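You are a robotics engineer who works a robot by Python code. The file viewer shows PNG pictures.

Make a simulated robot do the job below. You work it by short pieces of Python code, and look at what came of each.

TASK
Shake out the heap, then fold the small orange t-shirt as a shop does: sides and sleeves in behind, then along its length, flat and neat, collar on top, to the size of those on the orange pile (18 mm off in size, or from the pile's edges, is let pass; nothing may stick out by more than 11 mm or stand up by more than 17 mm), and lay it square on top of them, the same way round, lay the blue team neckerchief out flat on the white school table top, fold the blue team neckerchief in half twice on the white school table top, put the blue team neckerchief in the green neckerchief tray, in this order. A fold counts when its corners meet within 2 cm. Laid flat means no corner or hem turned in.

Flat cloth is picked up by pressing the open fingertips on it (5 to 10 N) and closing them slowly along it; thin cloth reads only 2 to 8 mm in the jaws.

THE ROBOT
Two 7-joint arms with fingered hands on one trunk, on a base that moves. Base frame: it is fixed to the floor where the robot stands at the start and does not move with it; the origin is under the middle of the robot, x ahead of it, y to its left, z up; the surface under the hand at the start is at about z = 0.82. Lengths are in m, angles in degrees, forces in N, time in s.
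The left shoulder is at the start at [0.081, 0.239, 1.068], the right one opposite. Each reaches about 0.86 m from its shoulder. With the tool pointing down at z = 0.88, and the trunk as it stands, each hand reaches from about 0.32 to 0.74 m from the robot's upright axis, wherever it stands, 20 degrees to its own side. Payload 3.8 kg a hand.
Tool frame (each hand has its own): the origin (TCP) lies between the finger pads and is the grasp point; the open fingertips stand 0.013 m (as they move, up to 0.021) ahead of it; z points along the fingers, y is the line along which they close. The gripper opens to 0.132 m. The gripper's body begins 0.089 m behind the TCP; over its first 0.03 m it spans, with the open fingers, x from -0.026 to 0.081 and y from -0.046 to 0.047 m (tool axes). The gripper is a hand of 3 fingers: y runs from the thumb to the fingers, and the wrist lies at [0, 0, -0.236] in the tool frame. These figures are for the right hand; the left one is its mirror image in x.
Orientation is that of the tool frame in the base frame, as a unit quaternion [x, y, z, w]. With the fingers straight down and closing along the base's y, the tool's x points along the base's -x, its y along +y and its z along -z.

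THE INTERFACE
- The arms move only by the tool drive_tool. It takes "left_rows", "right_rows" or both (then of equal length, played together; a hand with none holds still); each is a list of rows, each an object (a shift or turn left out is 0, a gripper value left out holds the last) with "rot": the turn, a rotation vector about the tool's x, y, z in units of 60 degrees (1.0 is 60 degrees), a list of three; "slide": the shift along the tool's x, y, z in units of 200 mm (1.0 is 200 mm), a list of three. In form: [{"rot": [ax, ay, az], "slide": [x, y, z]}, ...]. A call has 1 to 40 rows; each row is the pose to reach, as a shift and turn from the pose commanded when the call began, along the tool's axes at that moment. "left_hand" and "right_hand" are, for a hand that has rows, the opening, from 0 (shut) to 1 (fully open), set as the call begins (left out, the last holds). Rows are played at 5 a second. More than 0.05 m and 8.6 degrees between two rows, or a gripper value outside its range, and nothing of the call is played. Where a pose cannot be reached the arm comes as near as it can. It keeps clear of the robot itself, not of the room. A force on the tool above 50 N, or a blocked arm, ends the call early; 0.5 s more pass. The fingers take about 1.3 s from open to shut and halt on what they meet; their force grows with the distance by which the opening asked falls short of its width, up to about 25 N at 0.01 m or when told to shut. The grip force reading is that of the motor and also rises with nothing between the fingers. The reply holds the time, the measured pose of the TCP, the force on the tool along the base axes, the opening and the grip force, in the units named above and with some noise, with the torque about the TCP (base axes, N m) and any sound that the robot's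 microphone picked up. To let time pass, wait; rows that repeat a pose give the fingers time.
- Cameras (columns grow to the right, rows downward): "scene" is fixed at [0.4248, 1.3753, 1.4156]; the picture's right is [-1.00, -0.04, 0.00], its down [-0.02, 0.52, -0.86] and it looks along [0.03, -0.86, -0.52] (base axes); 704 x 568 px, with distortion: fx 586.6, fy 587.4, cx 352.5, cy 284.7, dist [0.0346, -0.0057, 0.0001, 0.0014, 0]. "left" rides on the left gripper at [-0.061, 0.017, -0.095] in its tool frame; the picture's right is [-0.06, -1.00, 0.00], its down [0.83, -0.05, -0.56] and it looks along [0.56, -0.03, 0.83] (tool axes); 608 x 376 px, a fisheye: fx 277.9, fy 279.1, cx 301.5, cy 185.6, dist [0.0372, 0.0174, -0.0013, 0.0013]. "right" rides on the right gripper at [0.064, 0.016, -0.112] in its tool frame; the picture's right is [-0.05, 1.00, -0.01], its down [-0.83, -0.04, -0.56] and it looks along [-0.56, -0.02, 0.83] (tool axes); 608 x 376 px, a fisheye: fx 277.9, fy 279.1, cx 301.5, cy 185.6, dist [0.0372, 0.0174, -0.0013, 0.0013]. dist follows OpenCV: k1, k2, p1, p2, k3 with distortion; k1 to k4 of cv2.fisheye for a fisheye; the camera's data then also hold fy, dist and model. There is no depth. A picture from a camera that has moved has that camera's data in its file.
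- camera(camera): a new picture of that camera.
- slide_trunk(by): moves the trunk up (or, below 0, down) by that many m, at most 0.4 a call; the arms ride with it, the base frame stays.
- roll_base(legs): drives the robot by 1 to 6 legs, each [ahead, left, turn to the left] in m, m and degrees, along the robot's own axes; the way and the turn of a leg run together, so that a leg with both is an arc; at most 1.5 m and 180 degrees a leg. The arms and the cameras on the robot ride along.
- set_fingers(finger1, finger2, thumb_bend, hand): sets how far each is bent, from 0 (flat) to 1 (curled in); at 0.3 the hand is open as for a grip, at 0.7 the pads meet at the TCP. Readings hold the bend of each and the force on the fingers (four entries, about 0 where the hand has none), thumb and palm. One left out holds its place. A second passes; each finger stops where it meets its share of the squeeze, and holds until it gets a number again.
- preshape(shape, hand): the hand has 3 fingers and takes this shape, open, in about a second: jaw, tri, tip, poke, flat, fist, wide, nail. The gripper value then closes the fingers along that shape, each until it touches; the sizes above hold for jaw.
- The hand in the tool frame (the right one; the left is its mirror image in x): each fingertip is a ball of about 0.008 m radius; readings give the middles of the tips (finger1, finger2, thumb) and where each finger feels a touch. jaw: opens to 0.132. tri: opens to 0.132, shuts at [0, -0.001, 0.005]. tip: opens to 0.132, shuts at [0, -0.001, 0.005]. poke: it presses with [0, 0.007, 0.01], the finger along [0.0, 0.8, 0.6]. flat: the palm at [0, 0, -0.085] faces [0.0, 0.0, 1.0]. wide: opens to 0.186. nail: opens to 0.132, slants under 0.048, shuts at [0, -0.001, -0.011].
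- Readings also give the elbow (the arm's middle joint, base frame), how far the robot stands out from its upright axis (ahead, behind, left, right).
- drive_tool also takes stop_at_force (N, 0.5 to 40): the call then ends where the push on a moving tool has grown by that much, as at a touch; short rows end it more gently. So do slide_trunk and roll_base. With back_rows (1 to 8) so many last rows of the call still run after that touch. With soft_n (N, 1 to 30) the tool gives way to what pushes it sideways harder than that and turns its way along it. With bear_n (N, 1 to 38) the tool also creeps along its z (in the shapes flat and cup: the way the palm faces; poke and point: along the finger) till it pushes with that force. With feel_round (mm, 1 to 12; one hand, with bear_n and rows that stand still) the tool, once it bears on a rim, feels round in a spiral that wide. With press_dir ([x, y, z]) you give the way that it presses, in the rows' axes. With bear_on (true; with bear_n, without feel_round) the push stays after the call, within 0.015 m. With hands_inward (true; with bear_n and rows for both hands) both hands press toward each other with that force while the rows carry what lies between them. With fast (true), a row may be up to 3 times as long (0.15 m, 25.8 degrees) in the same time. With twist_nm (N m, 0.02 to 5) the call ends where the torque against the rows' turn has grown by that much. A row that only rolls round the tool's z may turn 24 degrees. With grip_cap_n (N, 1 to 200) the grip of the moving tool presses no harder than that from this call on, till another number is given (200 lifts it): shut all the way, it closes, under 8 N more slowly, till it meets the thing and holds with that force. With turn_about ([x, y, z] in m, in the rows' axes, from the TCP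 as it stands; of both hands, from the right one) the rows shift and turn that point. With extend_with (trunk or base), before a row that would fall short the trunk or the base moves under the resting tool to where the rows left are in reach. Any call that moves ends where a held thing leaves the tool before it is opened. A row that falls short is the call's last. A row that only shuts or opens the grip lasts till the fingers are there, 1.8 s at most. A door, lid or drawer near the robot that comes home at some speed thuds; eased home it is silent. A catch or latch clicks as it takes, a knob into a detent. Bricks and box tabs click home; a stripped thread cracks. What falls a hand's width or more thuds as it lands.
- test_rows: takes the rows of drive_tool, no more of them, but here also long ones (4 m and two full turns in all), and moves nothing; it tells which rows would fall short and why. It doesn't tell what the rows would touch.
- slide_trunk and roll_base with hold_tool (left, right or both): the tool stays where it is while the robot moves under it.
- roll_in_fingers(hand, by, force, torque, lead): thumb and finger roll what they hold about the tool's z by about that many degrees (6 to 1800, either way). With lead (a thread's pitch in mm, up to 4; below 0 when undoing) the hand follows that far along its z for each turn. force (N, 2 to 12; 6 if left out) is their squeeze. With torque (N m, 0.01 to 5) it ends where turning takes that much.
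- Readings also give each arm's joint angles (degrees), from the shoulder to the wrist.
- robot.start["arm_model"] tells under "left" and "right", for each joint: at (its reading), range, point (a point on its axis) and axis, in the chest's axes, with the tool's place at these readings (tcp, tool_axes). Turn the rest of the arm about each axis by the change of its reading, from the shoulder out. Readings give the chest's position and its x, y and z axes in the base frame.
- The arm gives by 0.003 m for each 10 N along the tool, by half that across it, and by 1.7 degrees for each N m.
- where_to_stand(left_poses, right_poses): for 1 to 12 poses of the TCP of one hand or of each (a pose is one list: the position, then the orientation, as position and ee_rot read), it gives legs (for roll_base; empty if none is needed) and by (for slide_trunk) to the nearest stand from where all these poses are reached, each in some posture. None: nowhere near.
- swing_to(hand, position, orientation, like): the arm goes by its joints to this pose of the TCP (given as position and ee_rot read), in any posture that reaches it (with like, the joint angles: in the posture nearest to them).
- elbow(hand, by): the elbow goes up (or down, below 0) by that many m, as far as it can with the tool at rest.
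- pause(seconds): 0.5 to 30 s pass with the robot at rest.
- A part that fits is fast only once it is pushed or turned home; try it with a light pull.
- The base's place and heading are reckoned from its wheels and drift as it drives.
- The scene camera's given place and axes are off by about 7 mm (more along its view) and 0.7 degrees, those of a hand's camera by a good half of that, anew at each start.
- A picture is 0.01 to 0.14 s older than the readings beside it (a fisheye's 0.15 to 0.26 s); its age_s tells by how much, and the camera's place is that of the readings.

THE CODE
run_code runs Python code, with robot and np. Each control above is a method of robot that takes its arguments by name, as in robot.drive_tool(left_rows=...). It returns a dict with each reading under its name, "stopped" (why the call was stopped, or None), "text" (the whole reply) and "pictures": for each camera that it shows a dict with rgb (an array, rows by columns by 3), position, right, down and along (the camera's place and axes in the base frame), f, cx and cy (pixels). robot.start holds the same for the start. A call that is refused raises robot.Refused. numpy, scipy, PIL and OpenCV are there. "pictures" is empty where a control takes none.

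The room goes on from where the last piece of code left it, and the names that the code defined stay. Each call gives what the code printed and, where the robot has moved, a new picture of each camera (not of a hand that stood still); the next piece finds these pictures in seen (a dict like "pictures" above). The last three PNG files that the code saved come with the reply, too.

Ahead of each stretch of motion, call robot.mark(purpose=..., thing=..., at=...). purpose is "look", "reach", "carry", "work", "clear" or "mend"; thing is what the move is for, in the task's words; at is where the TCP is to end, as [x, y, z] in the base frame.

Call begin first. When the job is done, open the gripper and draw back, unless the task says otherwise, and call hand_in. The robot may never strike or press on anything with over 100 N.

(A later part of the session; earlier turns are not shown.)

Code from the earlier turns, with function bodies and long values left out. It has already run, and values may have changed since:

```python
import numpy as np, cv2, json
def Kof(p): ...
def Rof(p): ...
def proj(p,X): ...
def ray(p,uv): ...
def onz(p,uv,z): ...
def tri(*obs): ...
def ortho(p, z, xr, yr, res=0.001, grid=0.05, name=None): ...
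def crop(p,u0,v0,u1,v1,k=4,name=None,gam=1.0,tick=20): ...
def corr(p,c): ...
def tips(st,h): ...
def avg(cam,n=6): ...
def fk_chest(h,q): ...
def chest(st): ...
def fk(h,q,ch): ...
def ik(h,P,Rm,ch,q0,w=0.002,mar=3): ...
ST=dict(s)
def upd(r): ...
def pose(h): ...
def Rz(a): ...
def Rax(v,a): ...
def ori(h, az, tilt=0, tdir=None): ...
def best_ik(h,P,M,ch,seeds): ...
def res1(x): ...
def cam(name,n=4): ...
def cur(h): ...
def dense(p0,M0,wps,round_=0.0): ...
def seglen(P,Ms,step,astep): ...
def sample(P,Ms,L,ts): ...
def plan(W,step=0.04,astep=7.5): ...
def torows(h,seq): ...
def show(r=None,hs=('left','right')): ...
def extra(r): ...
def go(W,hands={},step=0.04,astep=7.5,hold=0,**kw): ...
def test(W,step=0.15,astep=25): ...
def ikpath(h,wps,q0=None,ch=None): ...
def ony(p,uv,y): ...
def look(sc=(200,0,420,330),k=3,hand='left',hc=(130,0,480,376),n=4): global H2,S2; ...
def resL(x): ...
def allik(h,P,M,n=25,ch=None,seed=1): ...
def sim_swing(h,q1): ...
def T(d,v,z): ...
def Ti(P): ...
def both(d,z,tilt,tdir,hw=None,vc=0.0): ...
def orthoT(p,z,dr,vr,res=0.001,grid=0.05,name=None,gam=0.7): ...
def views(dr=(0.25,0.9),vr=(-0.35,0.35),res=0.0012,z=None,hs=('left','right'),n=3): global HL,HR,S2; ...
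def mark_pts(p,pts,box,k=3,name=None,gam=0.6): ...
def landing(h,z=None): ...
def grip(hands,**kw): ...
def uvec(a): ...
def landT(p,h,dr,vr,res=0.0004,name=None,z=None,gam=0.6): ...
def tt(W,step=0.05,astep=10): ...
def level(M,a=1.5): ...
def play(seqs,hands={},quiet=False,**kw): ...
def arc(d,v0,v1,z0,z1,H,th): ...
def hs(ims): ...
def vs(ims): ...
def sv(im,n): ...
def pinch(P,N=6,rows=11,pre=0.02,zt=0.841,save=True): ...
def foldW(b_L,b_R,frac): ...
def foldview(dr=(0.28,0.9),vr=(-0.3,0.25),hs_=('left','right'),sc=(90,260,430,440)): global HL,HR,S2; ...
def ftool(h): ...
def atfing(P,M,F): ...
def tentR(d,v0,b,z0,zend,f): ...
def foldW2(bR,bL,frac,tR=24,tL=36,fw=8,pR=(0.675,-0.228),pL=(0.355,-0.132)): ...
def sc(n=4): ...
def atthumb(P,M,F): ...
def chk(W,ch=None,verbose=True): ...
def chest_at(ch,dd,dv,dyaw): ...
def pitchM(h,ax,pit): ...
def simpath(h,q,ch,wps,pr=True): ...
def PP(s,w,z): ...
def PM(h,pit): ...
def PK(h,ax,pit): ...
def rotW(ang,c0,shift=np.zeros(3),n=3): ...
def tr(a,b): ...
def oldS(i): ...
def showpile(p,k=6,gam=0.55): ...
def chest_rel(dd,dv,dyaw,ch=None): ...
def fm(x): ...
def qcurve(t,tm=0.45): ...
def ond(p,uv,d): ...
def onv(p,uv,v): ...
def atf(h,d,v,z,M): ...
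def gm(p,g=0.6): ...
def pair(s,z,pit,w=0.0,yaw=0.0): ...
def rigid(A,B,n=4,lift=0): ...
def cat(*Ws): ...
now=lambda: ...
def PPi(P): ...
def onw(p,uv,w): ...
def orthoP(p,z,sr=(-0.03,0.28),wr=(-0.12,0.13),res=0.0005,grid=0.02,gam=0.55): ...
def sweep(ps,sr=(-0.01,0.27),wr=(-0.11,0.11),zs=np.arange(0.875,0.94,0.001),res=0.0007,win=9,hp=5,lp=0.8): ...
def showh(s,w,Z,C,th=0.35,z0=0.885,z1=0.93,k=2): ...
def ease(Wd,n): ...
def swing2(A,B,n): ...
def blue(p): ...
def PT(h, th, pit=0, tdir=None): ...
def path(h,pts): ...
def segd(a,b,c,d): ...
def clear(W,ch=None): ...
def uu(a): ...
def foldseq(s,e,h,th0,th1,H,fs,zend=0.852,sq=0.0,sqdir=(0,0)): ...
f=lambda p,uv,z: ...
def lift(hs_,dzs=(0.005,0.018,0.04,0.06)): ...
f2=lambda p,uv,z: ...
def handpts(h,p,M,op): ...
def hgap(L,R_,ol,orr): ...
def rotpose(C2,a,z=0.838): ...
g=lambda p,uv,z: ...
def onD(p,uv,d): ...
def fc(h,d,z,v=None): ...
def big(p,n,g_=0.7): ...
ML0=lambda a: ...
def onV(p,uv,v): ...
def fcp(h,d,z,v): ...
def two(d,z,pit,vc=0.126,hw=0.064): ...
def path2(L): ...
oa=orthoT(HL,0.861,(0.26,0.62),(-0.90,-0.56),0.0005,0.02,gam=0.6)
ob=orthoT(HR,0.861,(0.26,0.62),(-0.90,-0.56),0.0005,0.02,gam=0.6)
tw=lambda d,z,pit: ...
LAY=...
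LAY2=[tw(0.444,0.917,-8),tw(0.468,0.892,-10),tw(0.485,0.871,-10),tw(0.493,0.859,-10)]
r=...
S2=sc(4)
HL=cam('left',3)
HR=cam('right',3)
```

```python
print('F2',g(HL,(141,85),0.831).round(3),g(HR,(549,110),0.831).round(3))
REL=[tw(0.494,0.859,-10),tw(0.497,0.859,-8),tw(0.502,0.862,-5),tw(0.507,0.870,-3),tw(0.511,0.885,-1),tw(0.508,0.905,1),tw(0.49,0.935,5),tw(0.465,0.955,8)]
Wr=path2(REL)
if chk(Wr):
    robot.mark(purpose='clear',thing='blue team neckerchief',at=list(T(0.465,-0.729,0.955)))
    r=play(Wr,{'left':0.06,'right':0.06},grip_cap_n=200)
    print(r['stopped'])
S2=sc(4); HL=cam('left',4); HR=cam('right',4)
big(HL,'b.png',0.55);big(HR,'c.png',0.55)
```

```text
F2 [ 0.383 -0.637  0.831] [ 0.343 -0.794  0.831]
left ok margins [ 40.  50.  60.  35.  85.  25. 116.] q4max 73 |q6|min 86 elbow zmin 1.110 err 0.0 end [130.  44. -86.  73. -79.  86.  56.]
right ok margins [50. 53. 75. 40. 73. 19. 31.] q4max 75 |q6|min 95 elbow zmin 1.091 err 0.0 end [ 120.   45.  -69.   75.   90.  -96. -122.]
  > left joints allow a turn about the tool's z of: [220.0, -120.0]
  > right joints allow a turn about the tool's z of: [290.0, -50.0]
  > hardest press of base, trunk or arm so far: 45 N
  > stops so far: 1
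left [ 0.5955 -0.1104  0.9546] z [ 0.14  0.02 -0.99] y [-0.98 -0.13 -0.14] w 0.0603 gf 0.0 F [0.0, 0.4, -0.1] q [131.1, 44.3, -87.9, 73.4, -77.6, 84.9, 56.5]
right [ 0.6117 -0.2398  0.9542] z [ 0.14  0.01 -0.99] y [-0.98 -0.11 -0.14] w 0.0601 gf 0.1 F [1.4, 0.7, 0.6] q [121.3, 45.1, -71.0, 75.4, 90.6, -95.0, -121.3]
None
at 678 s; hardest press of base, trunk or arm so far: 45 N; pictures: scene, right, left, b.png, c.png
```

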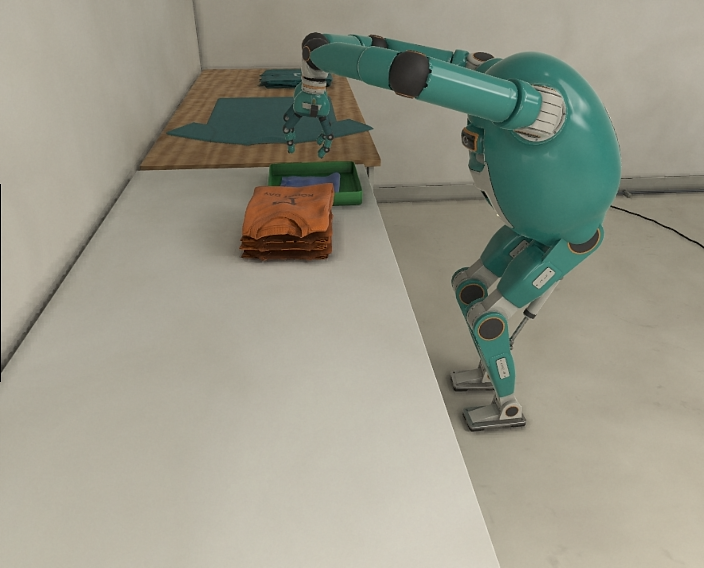

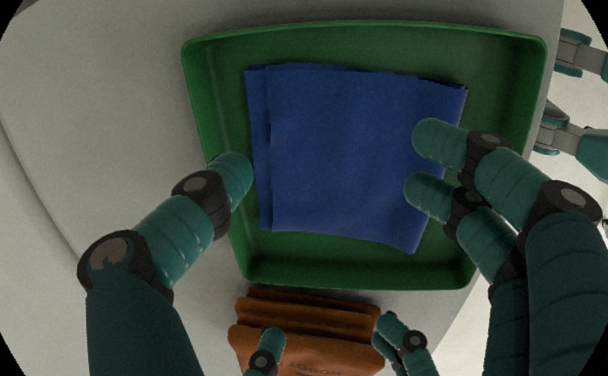

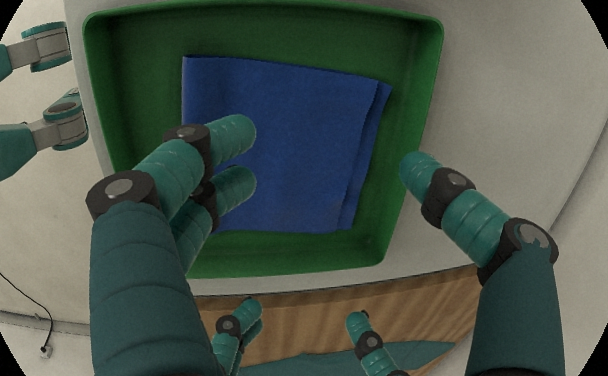

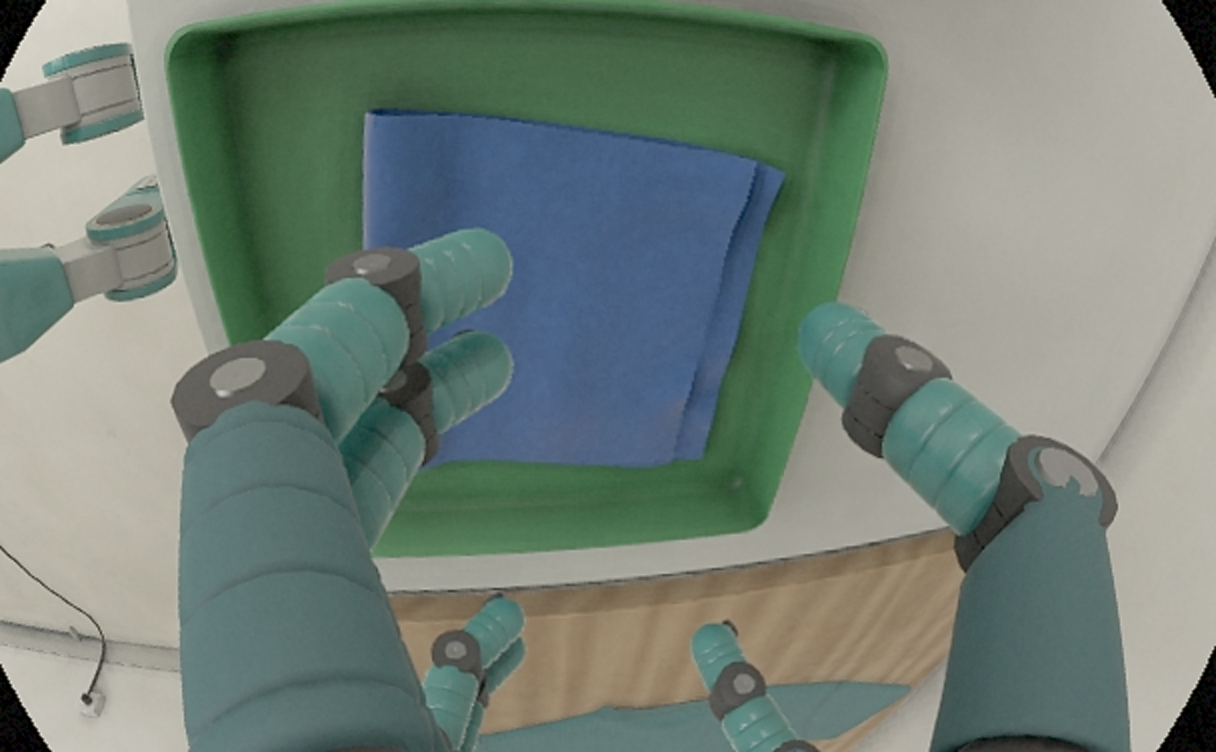

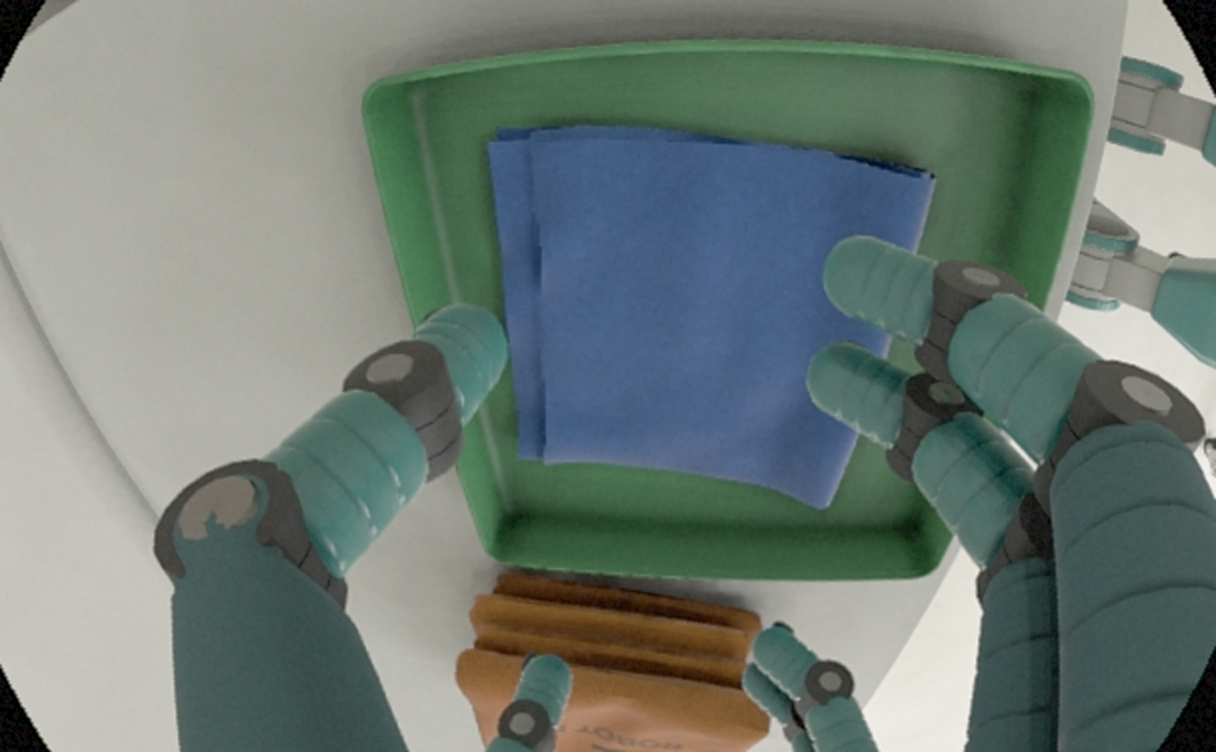

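```python
a=crop(HR,235,52,295,100,12,None,0.45,10); b=crop(HL,355,65,405,113,12,None,0.45,10)
c=crop(HL,315,205,365,245,12,None,0.45,10); d_=crop(HR,245,205,305,245,12,None,0.45,10)
sv(np.vstack([hs([a,b]),hs([d_,c])]),'a.png')
oa=orthoT(HL,0.830,(0.30,0.58),(-0.86,-0.58),0.0004,0.02,gam=0.5); ob=orthoT(HR,0.830,(0.30,0.58),(-0.86,-0.58),0.0004,0.02,gam=0.5)
sv(hs([oa,ob]),'b.png')
```

```text
at 678 s; hardest press of base, trunk or arm so far: 45 N; pictures: a.png, b.png
```

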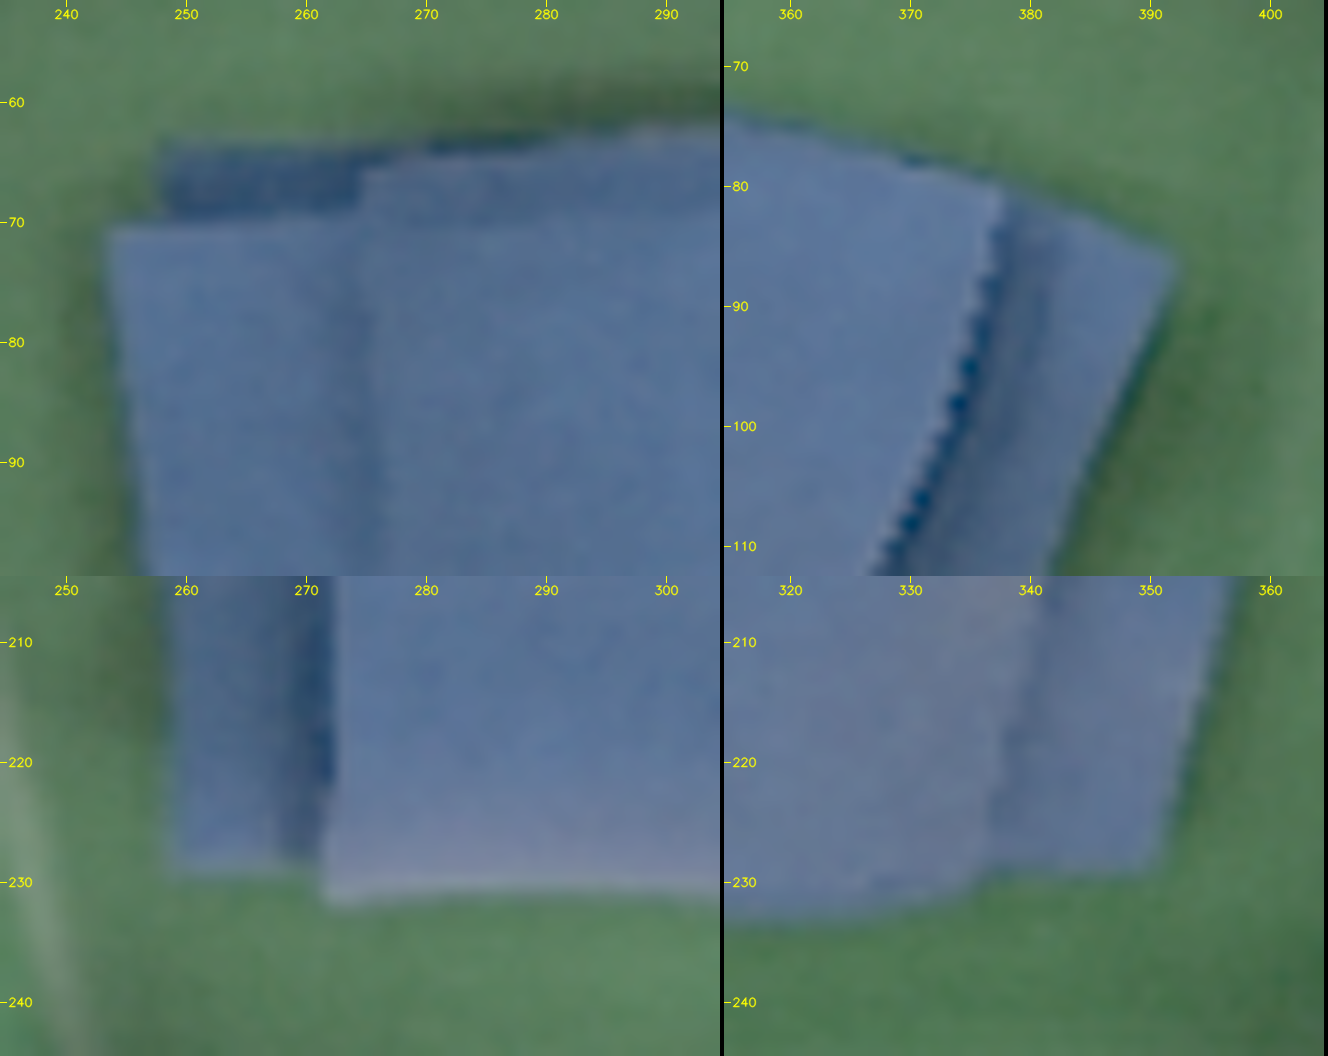

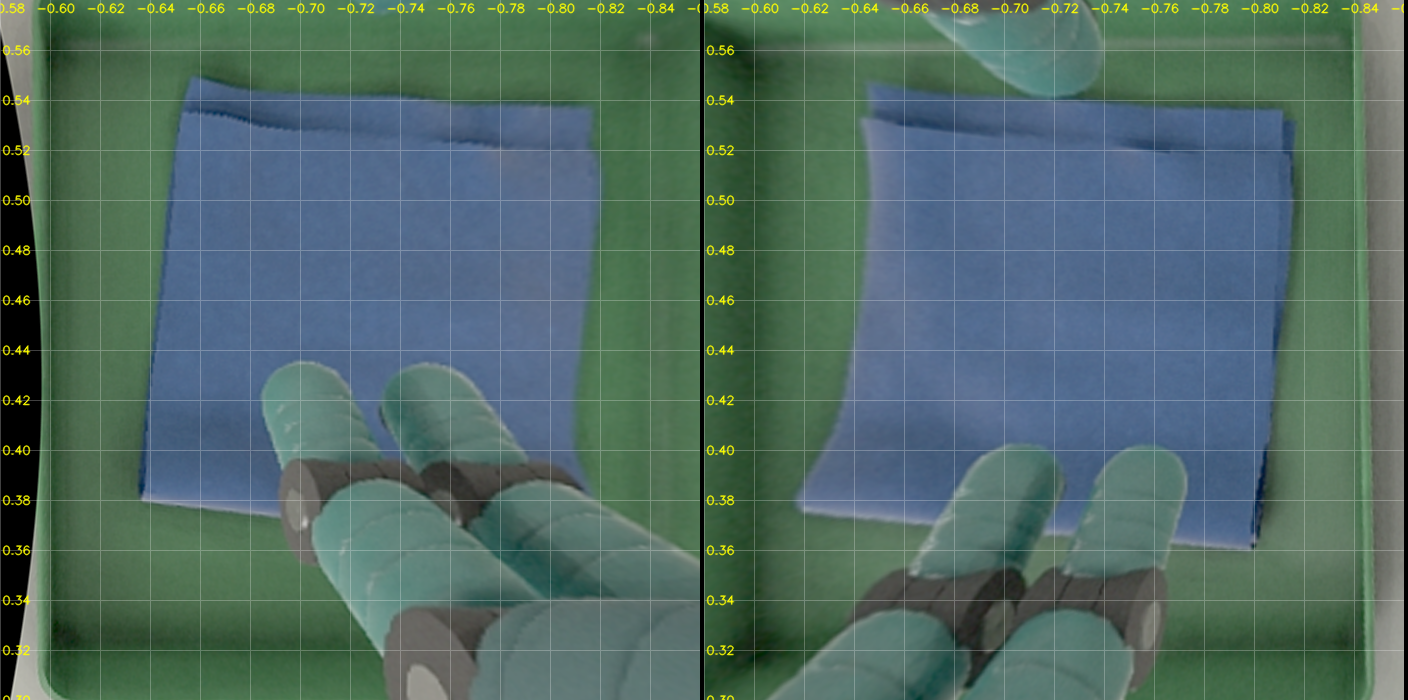

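```python
HL=cam('left',10); HR=cam('right',10)
print(Ti(HL['position']),Ti(HR['position']))
def cs(p,u0,v0,u1,v1,k):
    im=p['rgb'][v0:v1,u0:u1].astype(float); y=im[...,2]
    lo,hi=np.percentile(y,1),np.percentile(y,99.5); y=np.clip((y-lo*0.3-np.percentile(y[y>np.median(y)*0.8],2)*0.7)/(hi-lo*0.3-np.percentile(y[y>np.median(y)*0.8],2)*0.7),0,1)
    q=dict(p); a=np.zeros_like(p['rgb']); a[v0:v1,u0:u1]=(255*y)[...,None]; q['rgb']=a
    return crop(q,u0,v0,u1,v1,k,None,1.0,5)
sv(hs([cs(HR,238,56,280,92,20),cs(HL,322,208,360,240,20)]),'a.png')
P={1:(247.7,63),2:(243.5,70.5),3:(264.5,65.7),4:(264.7,69.5)}
for zs in ((0.828,0.829,0.830,0.831),(0.828,0.831,0.834,0.837),(0.832,0.833,0.834,0.835)):
    X={k:g(HR,P[k],zs[k-1]) for k in P}
    print(zs,{(i,j):round(1000*float(np.linalg.norm(X[i]-X[j])),1) for i in P for j in P if i<j})
for nm,a_,b_ in (('R lower2',(243.5,70.5),(350.5,229.3)),('R upper3',(264.5,65.7),(336,230.5)),('R upper4',(264.7,69.5),(336,230.5)),('L lower',(258.5,229.3),(392.3,86)),('L upper',(271.3,232),(377.7,80.5))):
    X,e=tri((HR,a_),(HL,b_));print(nm,Ti(X).round(4),e)
```

```text
[ 0.4382 -0.6083  1.0462] [ 0.4575 -0.8474  1.0416]
(0.828, 0.829, 0.83, 0.831) {(1, 2): 7.0, (1, 3): 14.4, (1, 4): 15.5, (2, 3): 18.2, (2, 4): 18.2, (3, 4): 3.1}
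(0.828, 0.831, 0.834, 0.837) {(1, 2): 6.9, (1, 3): 16.4, (1, 4): 18.8, (2, 3): 18.8, (2, 4): 19.9, (3, 4): 3.9}
(0.832, 0.833, 0.834, 0.835) {(1, 2): 6.7, (1, 3): 14.1, (1, 4): 15.2, (2, 3): 17.8, (2, 4): 17.8, (3, 4): 3.0}
R lower2 [ 0.5347 -0.8121  0.835 ] [0.0005, 0.0005]
R upper3 [ 0.5184 -0.8143  0.8332] [0.0009, 0.0009]
R upper4 [ 0.5176 -0.8118  0.8358] [0.0007, 0.0007]
L lower [ 0.5439 -0.6542  0.8399] [0.0006, 0.0006]
L upper [ 0.5305 -0.651   0.8392] [0.0005, 0.0005]
at 678 s; hardest press of base, trunk or arm so far: 45 N; pictures: a.png
```

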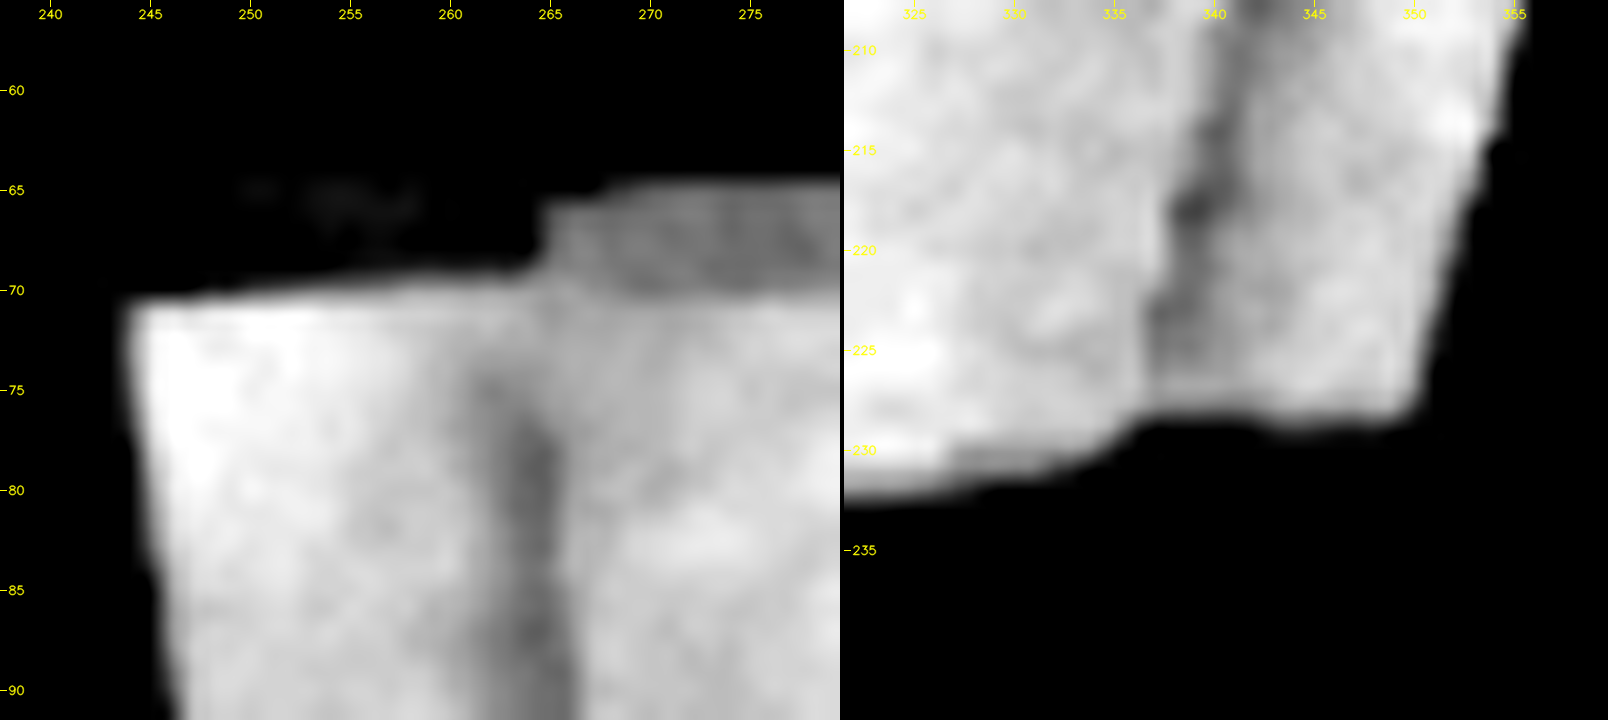

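```python
W=path2([two(0.40,0.99,12,vc=-0.732,hw=0.085),two(0.30,1.01,15,vc=-0.735,hw=0.12)])
if chk(W):
    robot.mark(purpose='clear',thing='blue team neckerchief',at=list(T(0.30,-0.735,1.01)))
    r=go(W,{'left':0.132,'right':0.132},step=0.03)
    print(r['stopped'])
S2=sc(6); HL=cam('left',6); HR=cam('right',6)
crop(S2,225,150,385,275,7,'a.png',0.7,10)
big(HR,'c.png',0.55)
oa=orthoT(HL,0.833,(0.30,0.58),(-0.86,-0.58),0.0004,0.02,gam=0.5); ob=orthoT(HR,0.833,(0.30,0.58),(-0.86,-0.58),0.0004,0.02,gam=0.5)
sv(hs([oa,ob]),'b.png')
```

```text
left ok margins [29. 73. 60. 23. 86. 29. 90.] q4max 121 |q6|min 85 elbow zmin 1.197 err 0.0 end [141.  68. -83. 121. -76.  86.  82.]
right ok margins [46. 74. 78. 21. 64. 17. 57.] q4max 123 |q6|min 96 elbow zmin 1.147 err 0.0 end [124.  69. -63. 123. 100. -98. -96.]
  > left joints allow a turn about the tool's z of: [250.0, -90.0]
  > right joints allow a turn about the tool's z of: [270.0, -70.0]
  > hardest press of base, trunk or arm so far: 45 N
  > stops so far: 1
left [ 0.4256 -0.0813  1.0102] z [ 0.26  0.03 -0.97] y [-0.96 -0.12 -0.26] w 0.1304 gf 0.1 F [0.3, 0.1, 0.4] q [141.0, 68.0, -83.6, 120.6, -75.5, 85.8, 81.7]
right [ 0.4553 -0.3205  1.0097] z [ 0.26  0.04 -0.97] y [-0.96 -0.12 -0.26] w 0.1296 gf 0.0 F [1.1, 0.8, 0.8] q [123.6, 69.1, -62.1, 122.6, 100.0, -98.2, -96.2]
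None
at 680 s; hardest press of base, trunk or arm so far: 45 N; pictures: scene, right, left, a.png, c.png, b.png
```

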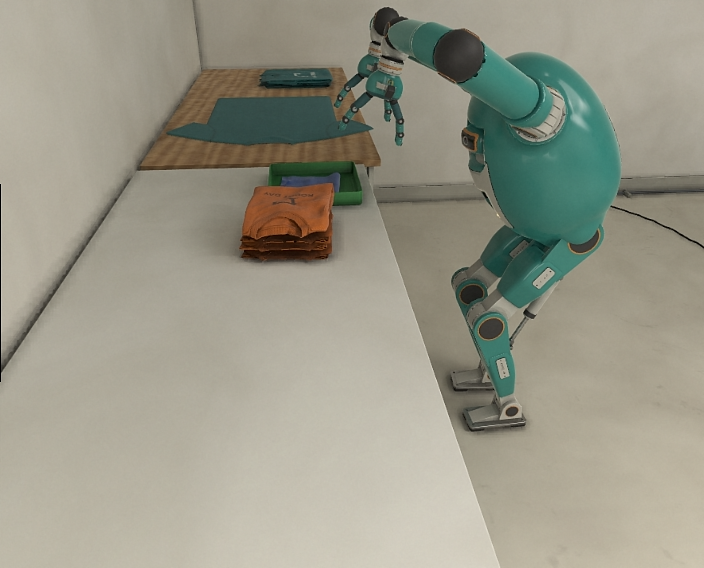

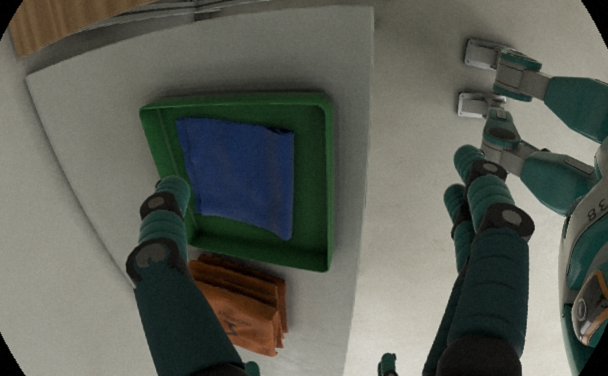

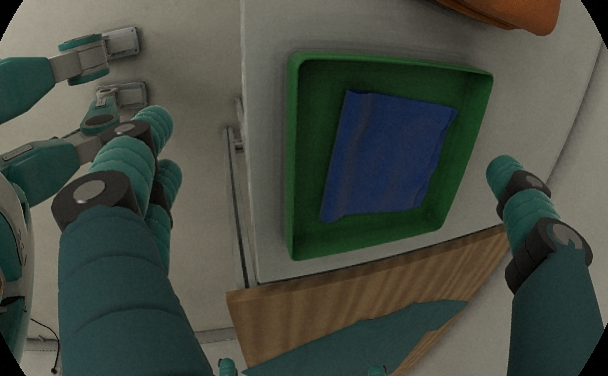

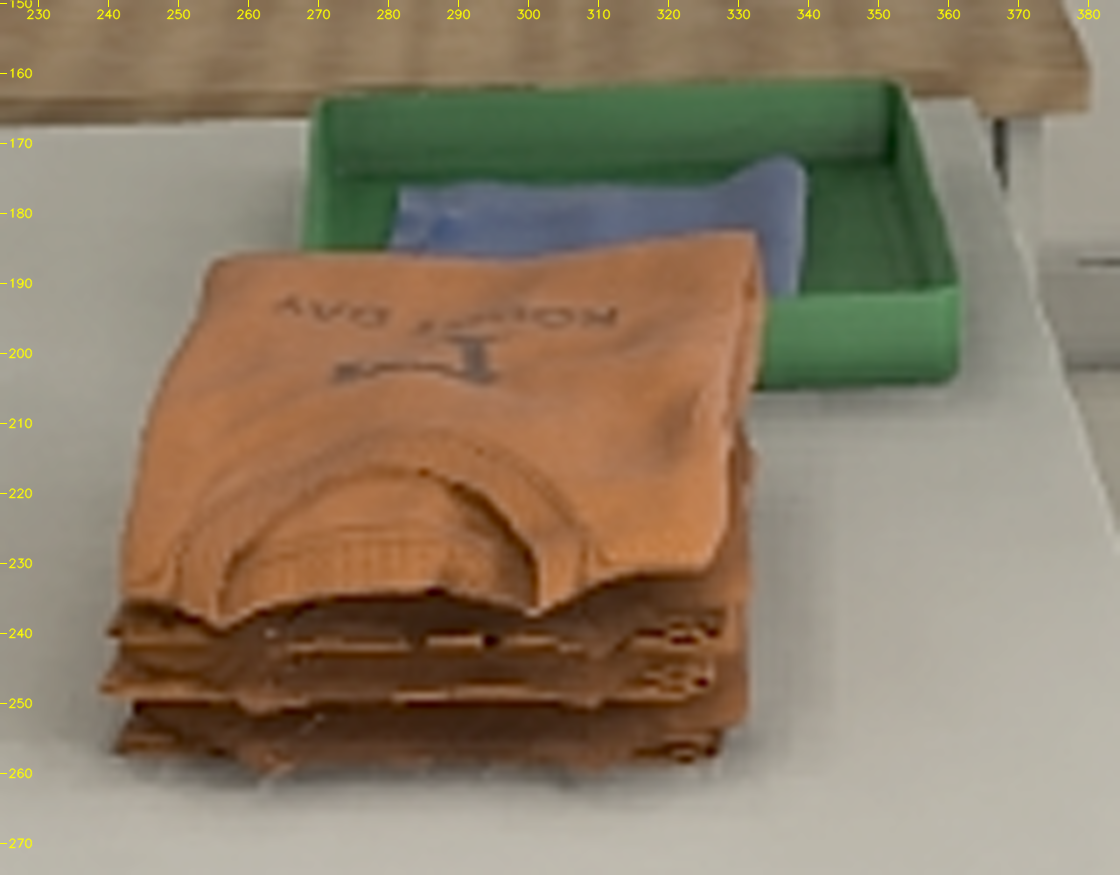

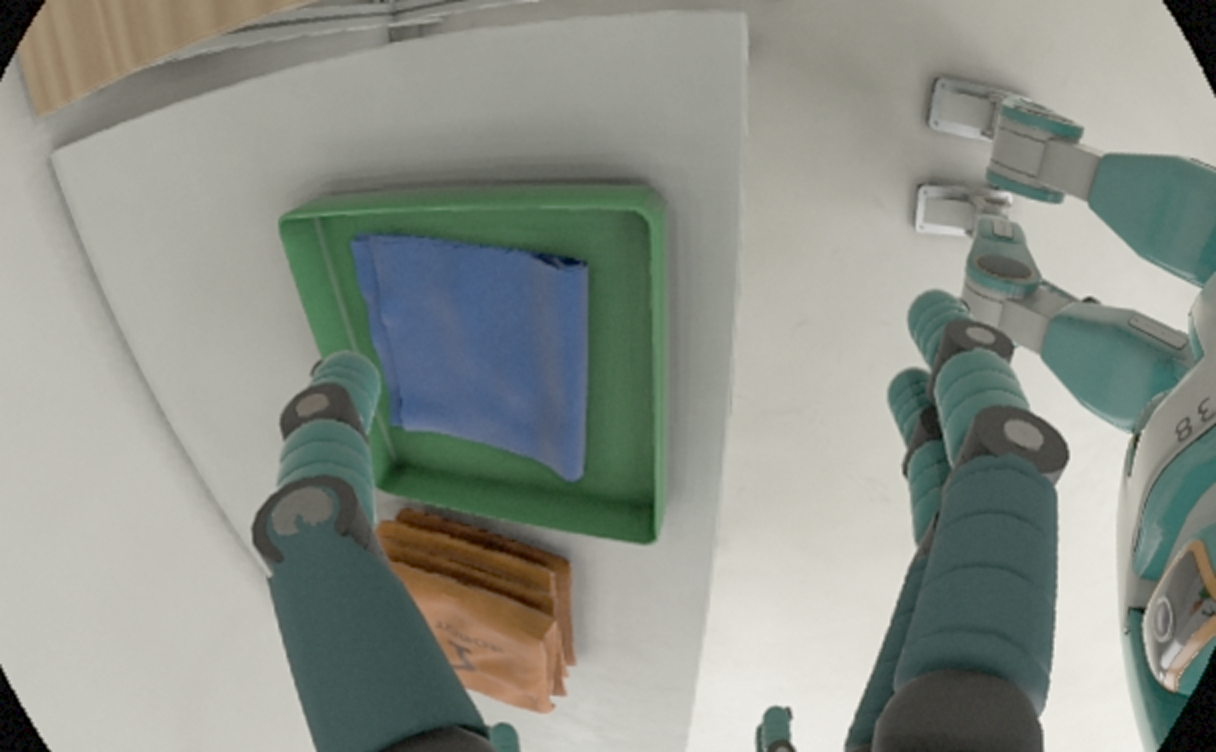

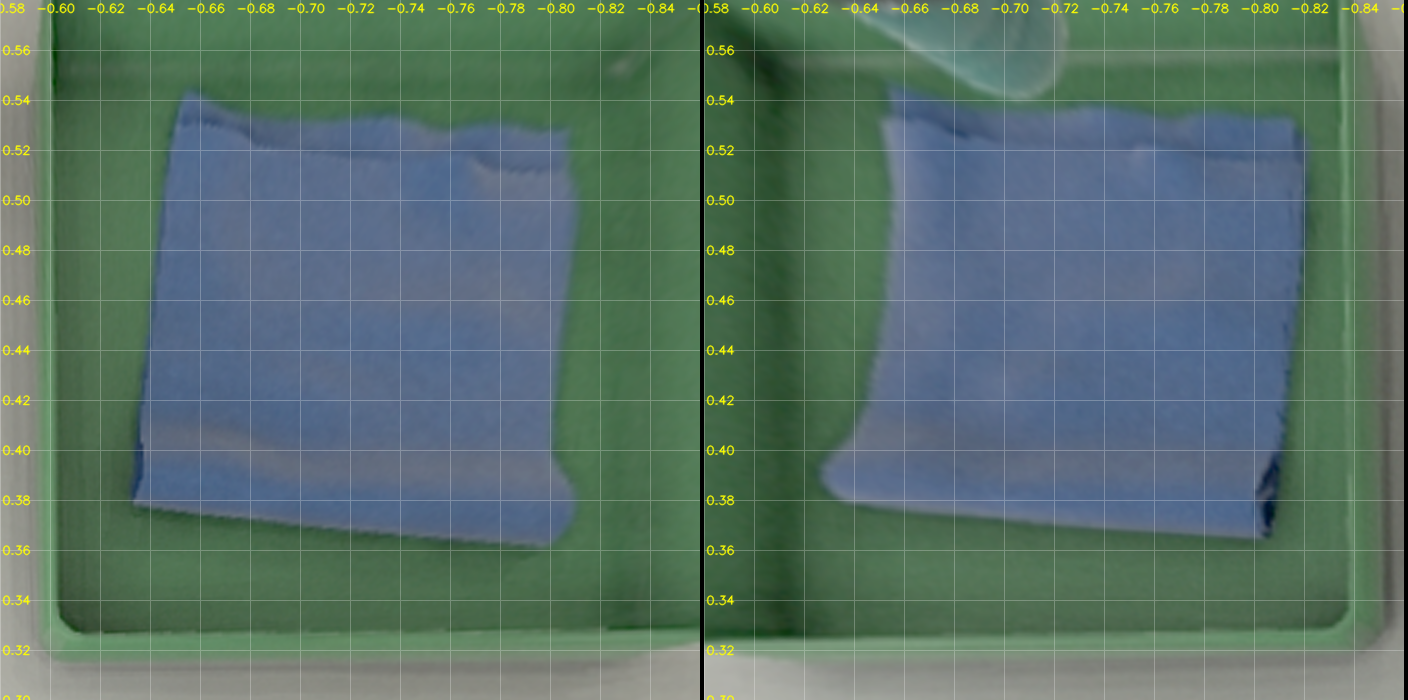

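Request:
hand_in()

```text
Handed in.
```

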